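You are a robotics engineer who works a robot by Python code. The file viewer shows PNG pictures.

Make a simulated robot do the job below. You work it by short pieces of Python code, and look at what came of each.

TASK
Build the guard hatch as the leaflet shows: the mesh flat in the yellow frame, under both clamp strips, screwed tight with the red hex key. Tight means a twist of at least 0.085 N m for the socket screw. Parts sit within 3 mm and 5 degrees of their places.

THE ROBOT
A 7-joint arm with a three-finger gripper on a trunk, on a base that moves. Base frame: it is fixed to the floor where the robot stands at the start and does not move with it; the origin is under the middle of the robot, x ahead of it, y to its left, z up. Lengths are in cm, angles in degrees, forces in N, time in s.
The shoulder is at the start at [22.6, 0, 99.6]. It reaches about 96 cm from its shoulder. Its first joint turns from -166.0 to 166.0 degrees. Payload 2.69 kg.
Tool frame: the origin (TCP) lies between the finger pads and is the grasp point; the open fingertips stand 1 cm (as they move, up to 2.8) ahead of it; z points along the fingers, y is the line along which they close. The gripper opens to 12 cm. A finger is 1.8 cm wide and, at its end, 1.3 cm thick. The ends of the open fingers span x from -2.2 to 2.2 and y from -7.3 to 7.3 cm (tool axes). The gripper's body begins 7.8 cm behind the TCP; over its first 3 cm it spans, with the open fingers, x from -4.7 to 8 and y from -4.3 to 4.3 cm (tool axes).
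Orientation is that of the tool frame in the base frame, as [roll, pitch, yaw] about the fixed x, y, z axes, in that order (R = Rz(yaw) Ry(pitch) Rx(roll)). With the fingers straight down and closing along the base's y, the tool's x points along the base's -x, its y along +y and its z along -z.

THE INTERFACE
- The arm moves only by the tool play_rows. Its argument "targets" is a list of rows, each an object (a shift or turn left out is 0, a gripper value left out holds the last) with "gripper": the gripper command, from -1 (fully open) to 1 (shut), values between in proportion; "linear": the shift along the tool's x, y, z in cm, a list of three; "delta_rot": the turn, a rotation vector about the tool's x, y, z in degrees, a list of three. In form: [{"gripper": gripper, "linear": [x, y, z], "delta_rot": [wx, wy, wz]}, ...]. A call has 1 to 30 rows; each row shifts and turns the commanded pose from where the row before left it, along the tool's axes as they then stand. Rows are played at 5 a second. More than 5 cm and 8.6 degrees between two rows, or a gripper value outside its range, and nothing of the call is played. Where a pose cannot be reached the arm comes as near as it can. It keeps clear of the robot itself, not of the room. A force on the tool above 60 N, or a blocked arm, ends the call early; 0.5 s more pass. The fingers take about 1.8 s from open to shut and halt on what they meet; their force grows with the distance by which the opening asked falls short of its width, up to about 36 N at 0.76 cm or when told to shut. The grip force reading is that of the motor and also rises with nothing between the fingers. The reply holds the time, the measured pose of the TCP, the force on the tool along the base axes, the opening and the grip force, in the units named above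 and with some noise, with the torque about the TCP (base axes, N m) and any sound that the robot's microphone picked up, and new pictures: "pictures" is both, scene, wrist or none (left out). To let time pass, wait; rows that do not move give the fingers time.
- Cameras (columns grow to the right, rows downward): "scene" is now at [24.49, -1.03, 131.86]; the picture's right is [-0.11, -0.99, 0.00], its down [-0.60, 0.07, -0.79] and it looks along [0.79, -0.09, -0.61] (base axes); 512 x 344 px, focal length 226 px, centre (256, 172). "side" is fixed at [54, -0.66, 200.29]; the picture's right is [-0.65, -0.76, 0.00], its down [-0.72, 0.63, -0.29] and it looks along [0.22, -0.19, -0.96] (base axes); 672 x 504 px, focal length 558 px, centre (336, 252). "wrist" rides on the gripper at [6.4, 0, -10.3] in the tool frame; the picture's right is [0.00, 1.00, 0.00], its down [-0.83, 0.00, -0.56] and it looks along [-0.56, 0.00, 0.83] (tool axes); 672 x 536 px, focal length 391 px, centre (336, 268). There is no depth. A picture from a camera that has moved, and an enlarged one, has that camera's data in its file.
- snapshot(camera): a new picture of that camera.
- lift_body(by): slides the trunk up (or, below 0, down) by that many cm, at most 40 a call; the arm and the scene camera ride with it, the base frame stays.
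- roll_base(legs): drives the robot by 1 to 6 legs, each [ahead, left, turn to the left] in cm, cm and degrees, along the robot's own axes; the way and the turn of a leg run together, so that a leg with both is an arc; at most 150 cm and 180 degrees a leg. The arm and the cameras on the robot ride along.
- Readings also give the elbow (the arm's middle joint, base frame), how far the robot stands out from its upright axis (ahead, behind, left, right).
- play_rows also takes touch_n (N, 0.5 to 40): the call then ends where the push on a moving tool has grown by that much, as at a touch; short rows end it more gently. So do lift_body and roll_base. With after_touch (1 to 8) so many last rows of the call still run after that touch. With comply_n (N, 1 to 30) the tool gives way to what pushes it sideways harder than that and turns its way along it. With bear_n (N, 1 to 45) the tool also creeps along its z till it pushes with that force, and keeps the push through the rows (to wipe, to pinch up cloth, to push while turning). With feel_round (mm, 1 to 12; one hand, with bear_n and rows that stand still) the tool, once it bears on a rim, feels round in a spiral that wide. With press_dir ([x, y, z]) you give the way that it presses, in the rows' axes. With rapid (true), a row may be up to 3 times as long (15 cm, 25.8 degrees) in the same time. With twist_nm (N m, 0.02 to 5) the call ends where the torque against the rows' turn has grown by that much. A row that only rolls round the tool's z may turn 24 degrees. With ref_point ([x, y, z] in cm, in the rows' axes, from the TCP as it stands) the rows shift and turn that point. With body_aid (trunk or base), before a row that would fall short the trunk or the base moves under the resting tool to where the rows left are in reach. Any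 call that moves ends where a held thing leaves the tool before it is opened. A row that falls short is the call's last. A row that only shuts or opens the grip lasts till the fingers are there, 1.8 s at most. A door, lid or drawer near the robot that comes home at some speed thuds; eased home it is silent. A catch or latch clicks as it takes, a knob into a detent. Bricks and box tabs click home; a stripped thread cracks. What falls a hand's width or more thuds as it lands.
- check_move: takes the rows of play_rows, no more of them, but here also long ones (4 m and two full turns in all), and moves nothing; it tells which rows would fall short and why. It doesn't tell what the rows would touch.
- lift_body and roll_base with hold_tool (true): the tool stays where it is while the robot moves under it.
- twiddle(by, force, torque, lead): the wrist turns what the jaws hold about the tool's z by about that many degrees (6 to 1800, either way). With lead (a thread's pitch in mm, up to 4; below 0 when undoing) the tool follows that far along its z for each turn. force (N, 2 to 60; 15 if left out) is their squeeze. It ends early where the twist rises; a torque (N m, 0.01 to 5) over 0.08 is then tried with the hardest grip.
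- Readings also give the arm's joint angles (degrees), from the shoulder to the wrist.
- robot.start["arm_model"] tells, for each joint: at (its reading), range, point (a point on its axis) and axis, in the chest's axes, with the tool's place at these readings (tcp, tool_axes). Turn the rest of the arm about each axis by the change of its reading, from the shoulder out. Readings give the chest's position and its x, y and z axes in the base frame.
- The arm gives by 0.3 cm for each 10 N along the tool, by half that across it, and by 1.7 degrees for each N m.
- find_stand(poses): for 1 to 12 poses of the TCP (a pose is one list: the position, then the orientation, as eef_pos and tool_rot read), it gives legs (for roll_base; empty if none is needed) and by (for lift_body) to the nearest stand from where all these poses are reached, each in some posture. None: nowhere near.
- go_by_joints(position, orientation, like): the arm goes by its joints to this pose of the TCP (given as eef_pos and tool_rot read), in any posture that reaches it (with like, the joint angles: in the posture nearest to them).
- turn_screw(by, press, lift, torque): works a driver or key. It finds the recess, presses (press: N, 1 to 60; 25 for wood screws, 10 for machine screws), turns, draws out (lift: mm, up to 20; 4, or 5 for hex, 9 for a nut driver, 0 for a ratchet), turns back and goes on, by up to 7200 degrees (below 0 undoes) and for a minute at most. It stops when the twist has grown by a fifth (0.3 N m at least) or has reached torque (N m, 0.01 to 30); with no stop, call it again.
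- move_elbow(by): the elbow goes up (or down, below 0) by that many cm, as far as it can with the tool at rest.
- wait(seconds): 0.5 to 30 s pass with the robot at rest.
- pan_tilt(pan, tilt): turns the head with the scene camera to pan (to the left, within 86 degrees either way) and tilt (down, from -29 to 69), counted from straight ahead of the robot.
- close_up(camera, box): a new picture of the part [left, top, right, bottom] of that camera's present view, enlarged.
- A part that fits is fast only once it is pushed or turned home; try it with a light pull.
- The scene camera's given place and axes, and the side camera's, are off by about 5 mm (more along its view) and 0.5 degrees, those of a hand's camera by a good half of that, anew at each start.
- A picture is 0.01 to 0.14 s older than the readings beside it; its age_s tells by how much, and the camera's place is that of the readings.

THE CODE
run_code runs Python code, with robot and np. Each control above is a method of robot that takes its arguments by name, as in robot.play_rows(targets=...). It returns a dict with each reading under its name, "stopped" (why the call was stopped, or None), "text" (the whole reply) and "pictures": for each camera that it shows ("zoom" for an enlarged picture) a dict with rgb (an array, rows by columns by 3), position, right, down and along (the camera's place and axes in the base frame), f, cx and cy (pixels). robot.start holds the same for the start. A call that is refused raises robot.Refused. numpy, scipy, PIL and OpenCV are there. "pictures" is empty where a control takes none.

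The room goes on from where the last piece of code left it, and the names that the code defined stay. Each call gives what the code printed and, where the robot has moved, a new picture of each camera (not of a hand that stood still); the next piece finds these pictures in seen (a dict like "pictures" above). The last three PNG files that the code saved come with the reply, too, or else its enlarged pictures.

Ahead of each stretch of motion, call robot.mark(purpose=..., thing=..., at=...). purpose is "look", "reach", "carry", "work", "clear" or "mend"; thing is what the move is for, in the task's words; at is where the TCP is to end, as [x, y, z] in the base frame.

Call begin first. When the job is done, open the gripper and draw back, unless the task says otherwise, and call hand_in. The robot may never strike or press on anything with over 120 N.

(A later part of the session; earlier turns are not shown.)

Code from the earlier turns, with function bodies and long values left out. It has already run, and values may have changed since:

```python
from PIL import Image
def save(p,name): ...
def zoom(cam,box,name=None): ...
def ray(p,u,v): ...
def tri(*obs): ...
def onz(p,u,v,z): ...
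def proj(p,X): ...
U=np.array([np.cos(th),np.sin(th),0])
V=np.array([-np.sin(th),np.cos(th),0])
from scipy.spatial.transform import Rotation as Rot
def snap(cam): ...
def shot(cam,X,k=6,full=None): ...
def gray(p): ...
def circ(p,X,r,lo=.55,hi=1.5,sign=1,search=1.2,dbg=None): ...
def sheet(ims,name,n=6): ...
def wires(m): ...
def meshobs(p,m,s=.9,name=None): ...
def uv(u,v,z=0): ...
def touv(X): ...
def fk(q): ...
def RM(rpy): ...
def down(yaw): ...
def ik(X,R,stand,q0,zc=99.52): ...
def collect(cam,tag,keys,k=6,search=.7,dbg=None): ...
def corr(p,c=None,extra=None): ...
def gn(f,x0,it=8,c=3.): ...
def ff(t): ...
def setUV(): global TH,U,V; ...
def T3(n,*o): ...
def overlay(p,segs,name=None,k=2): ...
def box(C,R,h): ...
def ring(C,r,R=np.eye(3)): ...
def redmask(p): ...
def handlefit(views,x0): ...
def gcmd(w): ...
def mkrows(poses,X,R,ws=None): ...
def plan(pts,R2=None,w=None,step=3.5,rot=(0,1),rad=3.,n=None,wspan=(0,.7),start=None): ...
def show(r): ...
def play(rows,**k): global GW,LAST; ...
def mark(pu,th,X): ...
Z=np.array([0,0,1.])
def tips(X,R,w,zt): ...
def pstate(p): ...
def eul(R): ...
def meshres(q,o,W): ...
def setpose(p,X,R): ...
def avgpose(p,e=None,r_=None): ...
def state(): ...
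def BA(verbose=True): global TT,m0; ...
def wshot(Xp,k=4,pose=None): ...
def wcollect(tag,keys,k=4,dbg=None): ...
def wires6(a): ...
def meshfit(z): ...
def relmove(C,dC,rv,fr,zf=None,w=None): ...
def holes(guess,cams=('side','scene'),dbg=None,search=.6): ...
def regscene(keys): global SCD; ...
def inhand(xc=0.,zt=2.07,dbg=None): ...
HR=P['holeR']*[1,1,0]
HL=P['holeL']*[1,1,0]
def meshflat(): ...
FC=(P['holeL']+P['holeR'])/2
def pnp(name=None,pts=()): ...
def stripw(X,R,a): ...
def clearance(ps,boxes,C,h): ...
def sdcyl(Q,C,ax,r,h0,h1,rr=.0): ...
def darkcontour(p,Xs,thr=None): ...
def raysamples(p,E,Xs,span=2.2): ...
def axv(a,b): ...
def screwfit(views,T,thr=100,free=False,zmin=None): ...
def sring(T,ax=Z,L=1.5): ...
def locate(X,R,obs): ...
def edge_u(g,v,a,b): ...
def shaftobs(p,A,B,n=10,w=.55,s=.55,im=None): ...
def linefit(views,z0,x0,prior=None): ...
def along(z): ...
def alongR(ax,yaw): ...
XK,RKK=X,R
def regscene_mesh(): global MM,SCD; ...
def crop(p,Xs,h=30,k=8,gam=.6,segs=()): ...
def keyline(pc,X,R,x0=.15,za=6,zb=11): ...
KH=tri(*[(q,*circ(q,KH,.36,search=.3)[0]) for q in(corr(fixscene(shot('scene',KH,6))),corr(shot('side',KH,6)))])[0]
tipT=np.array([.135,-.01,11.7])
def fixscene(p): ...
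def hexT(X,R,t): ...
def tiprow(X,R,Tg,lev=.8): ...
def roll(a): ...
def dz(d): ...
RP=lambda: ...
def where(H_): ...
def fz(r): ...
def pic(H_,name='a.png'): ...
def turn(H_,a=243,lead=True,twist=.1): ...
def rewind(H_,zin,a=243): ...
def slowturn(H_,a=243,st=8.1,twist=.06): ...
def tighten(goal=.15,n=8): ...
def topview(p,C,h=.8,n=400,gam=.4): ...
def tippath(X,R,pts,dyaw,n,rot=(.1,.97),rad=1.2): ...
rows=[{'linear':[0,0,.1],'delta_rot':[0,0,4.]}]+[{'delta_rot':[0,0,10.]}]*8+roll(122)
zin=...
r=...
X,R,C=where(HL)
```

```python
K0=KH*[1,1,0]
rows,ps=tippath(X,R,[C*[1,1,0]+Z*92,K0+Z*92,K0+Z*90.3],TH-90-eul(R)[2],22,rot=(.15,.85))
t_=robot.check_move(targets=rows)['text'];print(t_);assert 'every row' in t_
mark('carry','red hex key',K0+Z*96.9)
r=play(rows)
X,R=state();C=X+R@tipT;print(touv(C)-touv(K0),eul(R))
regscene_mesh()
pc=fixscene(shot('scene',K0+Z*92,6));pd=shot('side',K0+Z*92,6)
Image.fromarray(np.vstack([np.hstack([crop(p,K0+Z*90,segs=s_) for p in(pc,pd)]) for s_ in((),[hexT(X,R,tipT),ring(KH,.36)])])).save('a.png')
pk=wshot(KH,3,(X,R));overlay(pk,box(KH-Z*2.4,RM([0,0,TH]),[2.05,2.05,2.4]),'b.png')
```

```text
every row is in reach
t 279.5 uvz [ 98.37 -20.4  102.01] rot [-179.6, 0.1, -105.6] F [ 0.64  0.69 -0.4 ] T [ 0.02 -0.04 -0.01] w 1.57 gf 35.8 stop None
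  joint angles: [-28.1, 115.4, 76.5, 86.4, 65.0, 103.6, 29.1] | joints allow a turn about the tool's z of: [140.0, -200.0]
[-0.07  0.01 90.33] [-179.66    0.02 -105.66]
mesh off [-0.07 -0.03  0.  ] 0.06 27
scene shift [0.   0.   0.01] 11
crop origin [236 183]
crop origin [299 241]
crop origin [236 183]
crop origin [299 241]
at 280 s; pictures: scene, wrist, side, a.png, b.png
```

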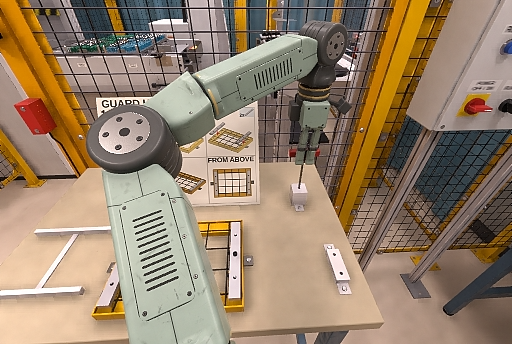

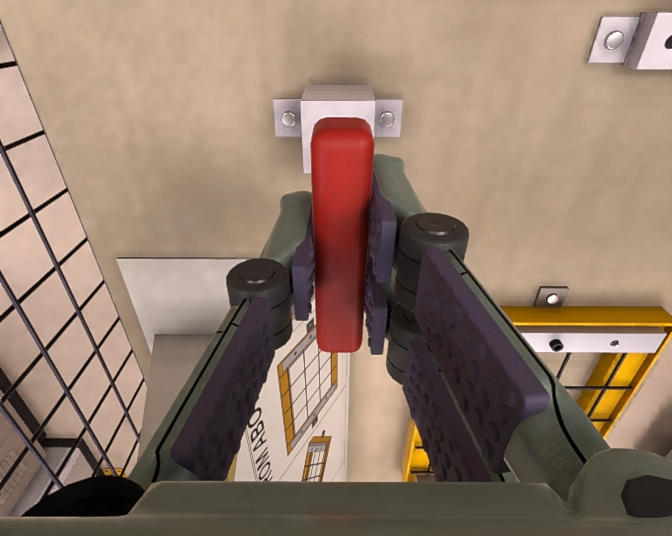

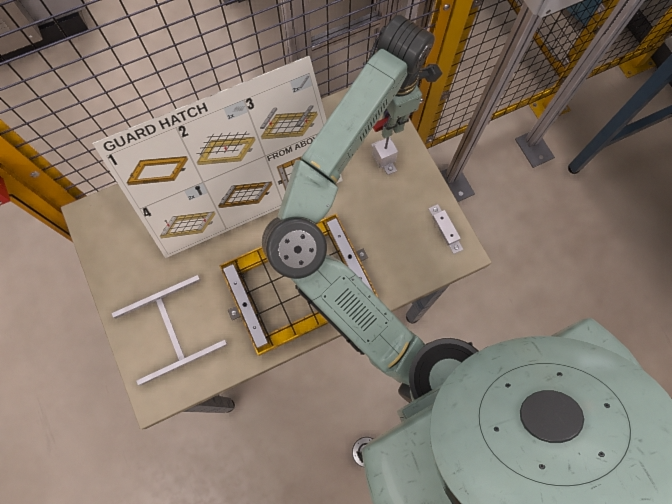

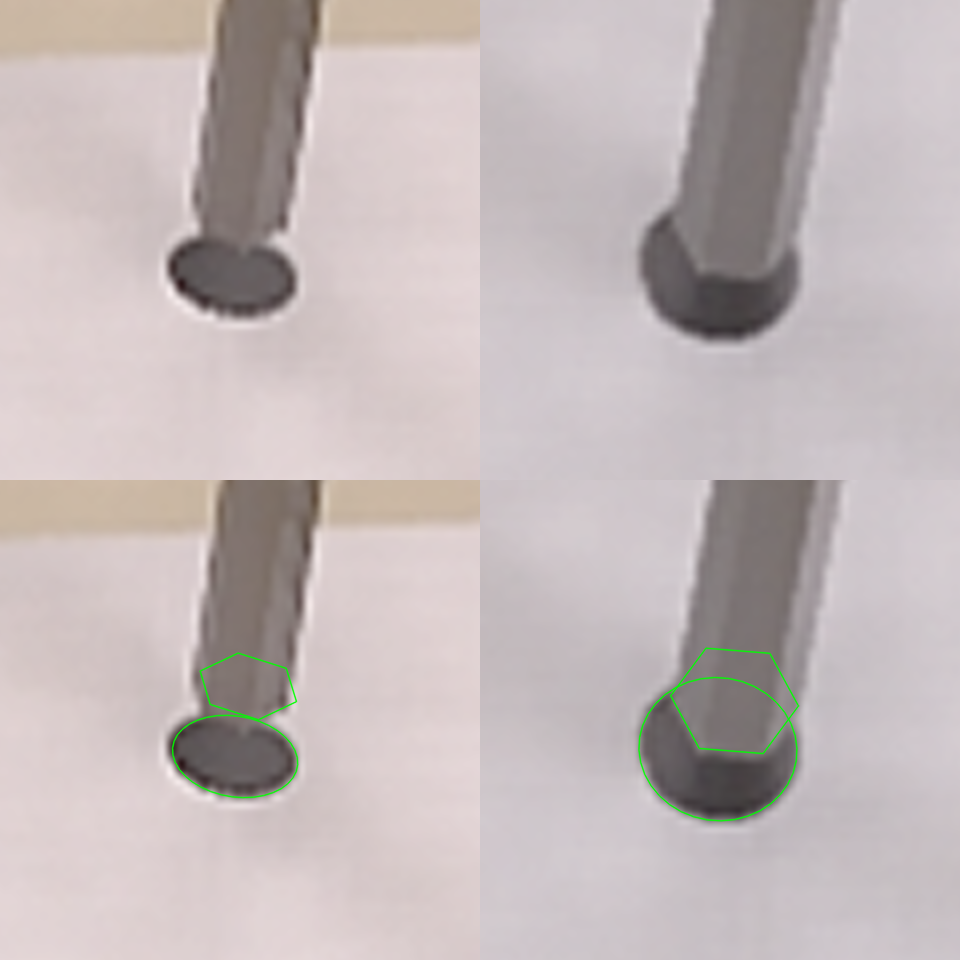

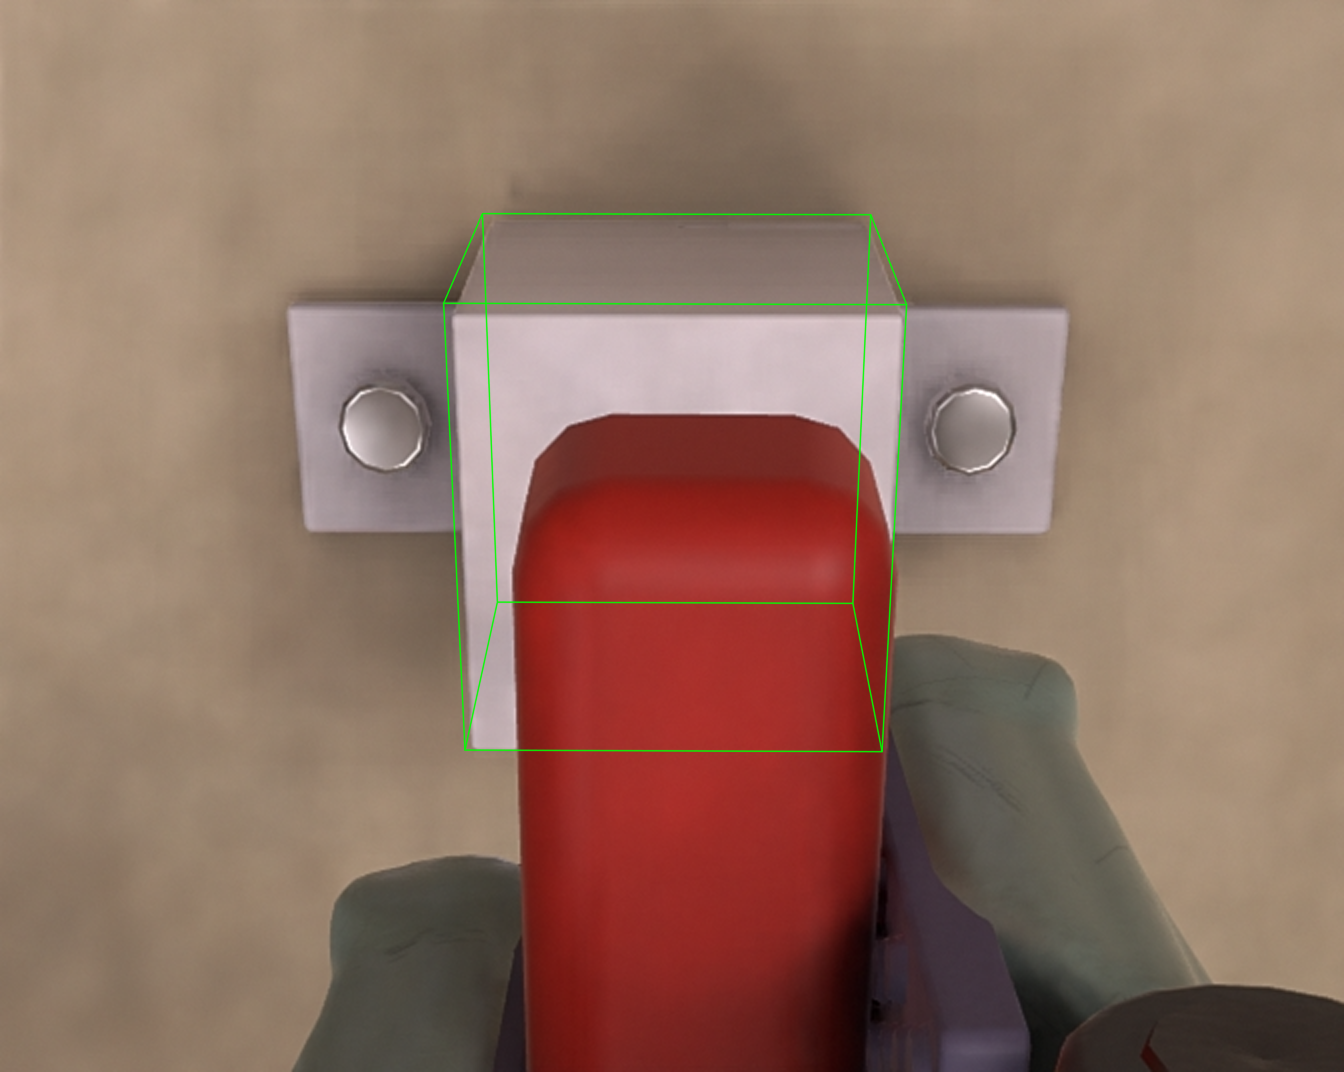

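```python
rv=np.degrees(Rot.from_matrix(down(TH-90)@R.T).as_rotvec())
r=play(relmove(C,U*.05-V*.01+Z*(85.27-C[2]),rv*.6,[1]*12,[.03,.08,.14,.21,.31,.41,.52,.63,.74,.85,.94,1]),touch_n=6)
X,R=state();C=X+R@tipT;print(touv(C)-touv(K0),eul(R),touv(X),touv(XK))
save(shot('scene',K0+Z*92,6),'a.png')
```

```text
t 282.4 uvz [ 98.66 -20.32  97.  ] rot [-179.9, 0.0, -105.6] F [-0.38  0.62 -0.3 ] T [ 0.02 -0.03  0.01] w 1.57 gf 36.2 stop None
  joint angles: [-29.1, 111.8, 79.4, 91.1, 67.7, 99.4, 27.3] | joints allow a turn about the tool's z of: [150.0, -200.0]
[ 0.14  0.02 85.28] [-179.98   -0.02 -105.52] [ 98.63 -20.31  96.98] [ 98.64 -20.12  96.93]
at 282 s; pictures: scene, wrist, side, a.png
```

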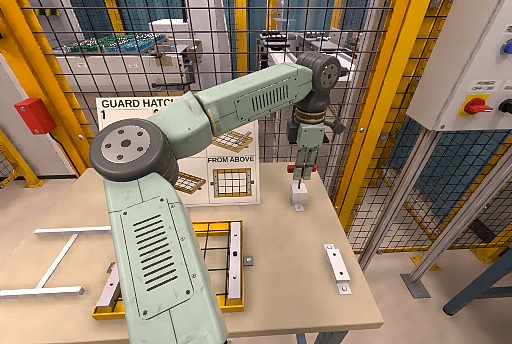

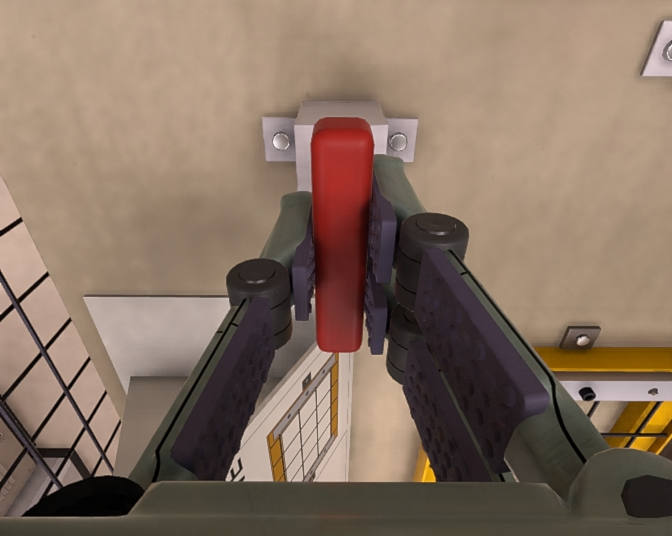

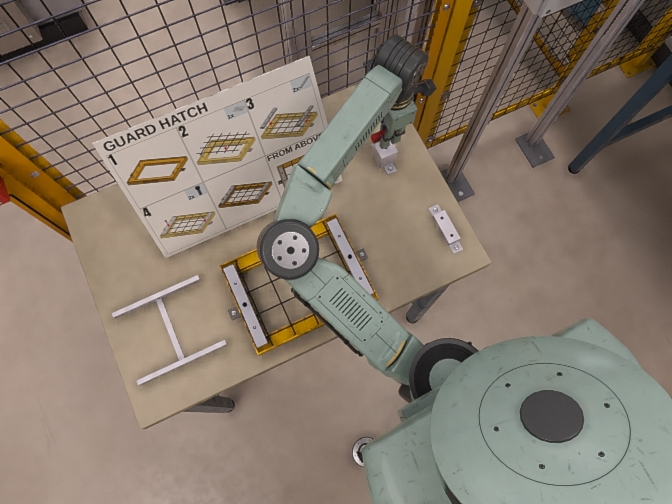

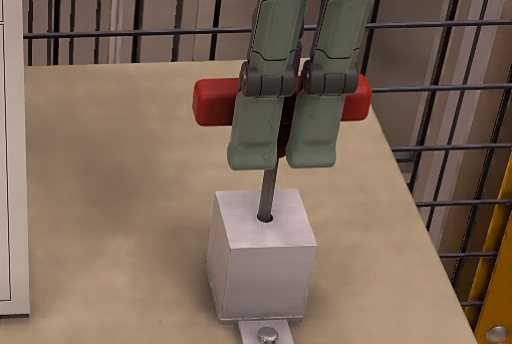

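```python
E_=uv(82,-20,105);mark('clear','red hex key',E_)
r=play([{'gripper':gcmd(3.6)}])
X,R=state();rows,ps=plan([X*[1,1,0]+Z*104.5,E_],down(TH-90),w=12,step=2.4,rad=2.5,wspan=(.15,.9))
t_=robot.check_move(targets=rows)['text'];print(t_);assert 'every row' in t_
r=play(rows)
regscene_mesh();X,R=pnp()
RF=RM([0,0,TH]);segs=[]
for H_ in (HL,HR): segs+=[box(H_+Z*87.21,RF,[9,1.1,.5])[1],ring(H_+Z*88.31,.49)]
overlay(wshot(FC+Z*87,1.9,(X,R)),segs,'a.png')
pd=zoom('side',[205,205,395,360]);pd['cam']='side';overlay(pd,segs,'b.png')
zoom('side',[345,92,457,176],'c.png')
```

```text
t 283.4 uvz [ 98.66 -20.31  96.99] rot [-179.9, 0.0, -105.6] F [-0.46 -0.23 -0.4 ] T [ 0.02 -0.03 -0.02] w 3.62 gf 0.0 stop None
  mean force: [0.14, 0.06, -0.05] | joint angles: [-29.1, 111.7, 79.4, 91.1, 67.7, 99.4, 27.3] | joints allow a turn about the tool's z of: [150.0, -200.0]
every row is in reach
t 286.3 uvz [ 82.   -20.13 105.02] rot [-179.9, 0.2, -105.2] F [-0.4   0.31 -0.5 ] T [-0.01  0.01  0.01] w 12.0 gf 0.1 stop None
  joint angles: [-39.9, 118.5, 59.7, 112.1, 51.4, 103.6, 8.4] | joints allow a turn about the tool's z of: [170.0, -180.0]
mesh off [-0.07 -0.04  0.  ] 0.08 11
scene shift [-0.01  0.    0.01] 28
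pnp 53 [-0.06 -0.04 -0.02] [ 0.01  0.02 -0.01] 0.0030121620493854806
at 286 s; pictures: scene, wrist, side, a.png, b.png, c.png
```

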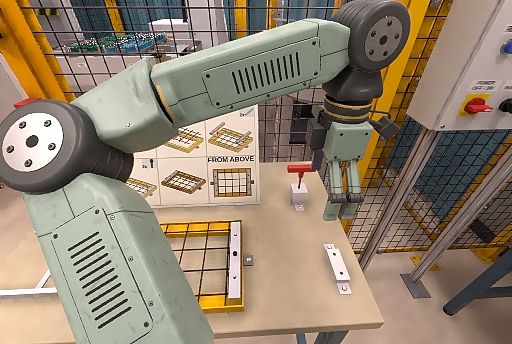

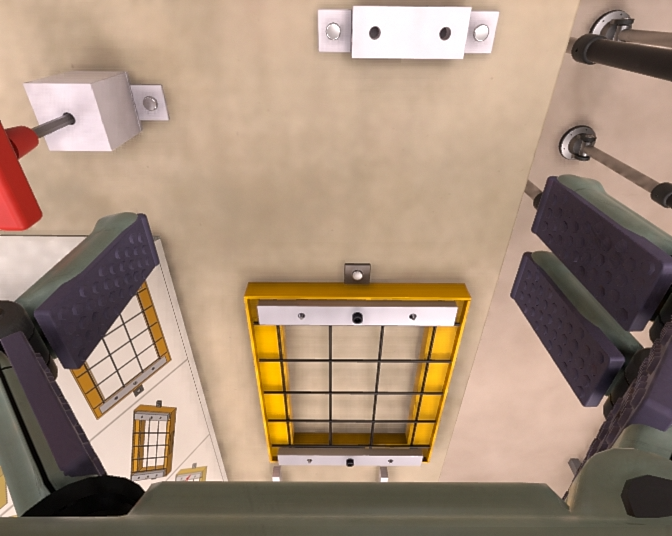

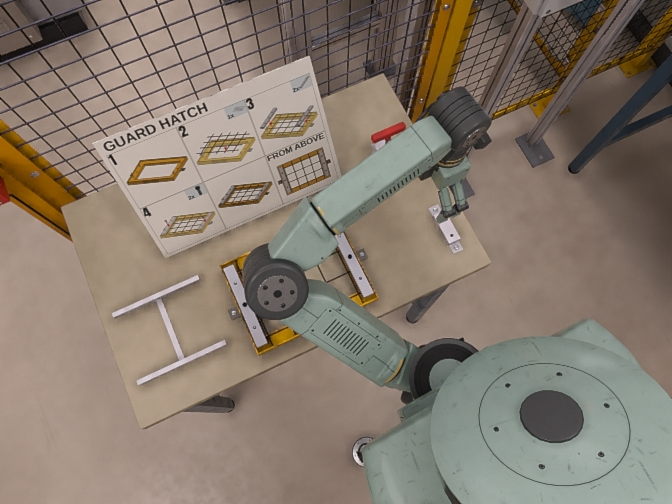

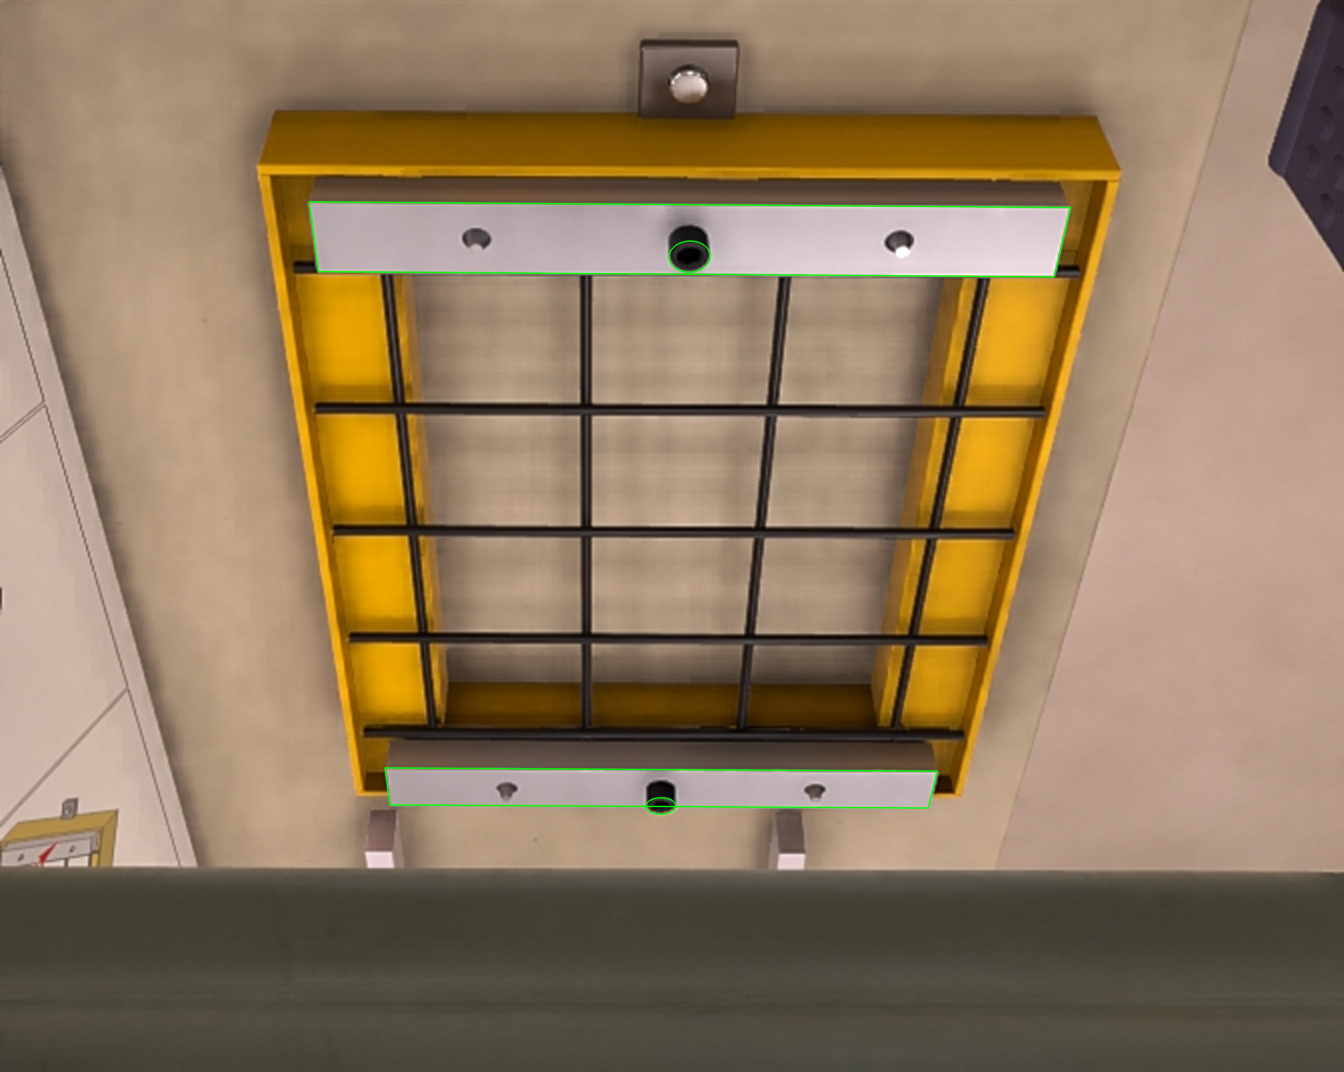

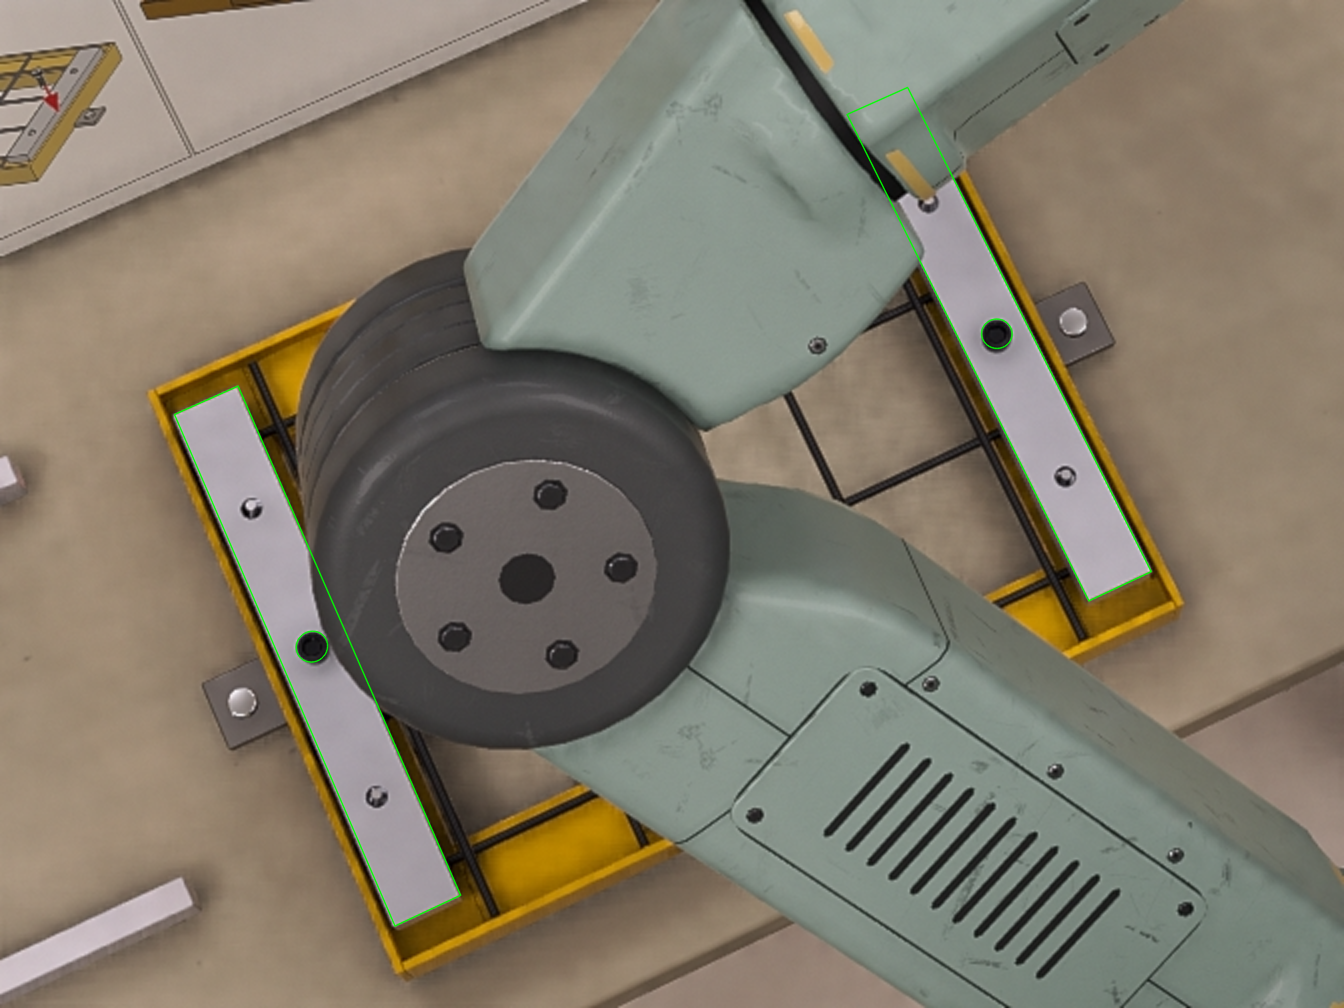

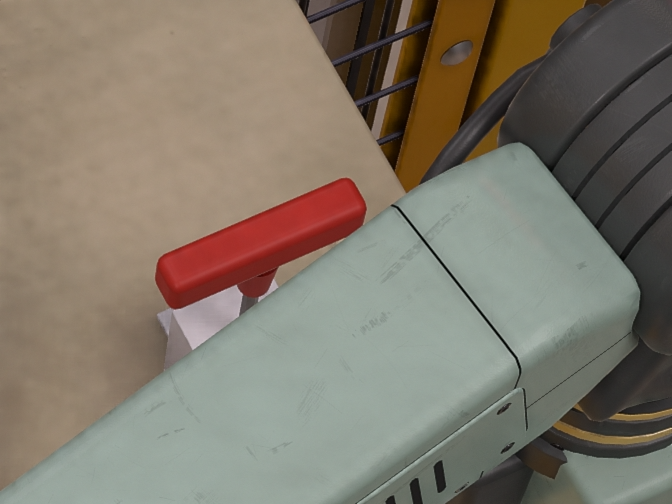

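Request:
hand_in()

```text
Handed in.
```

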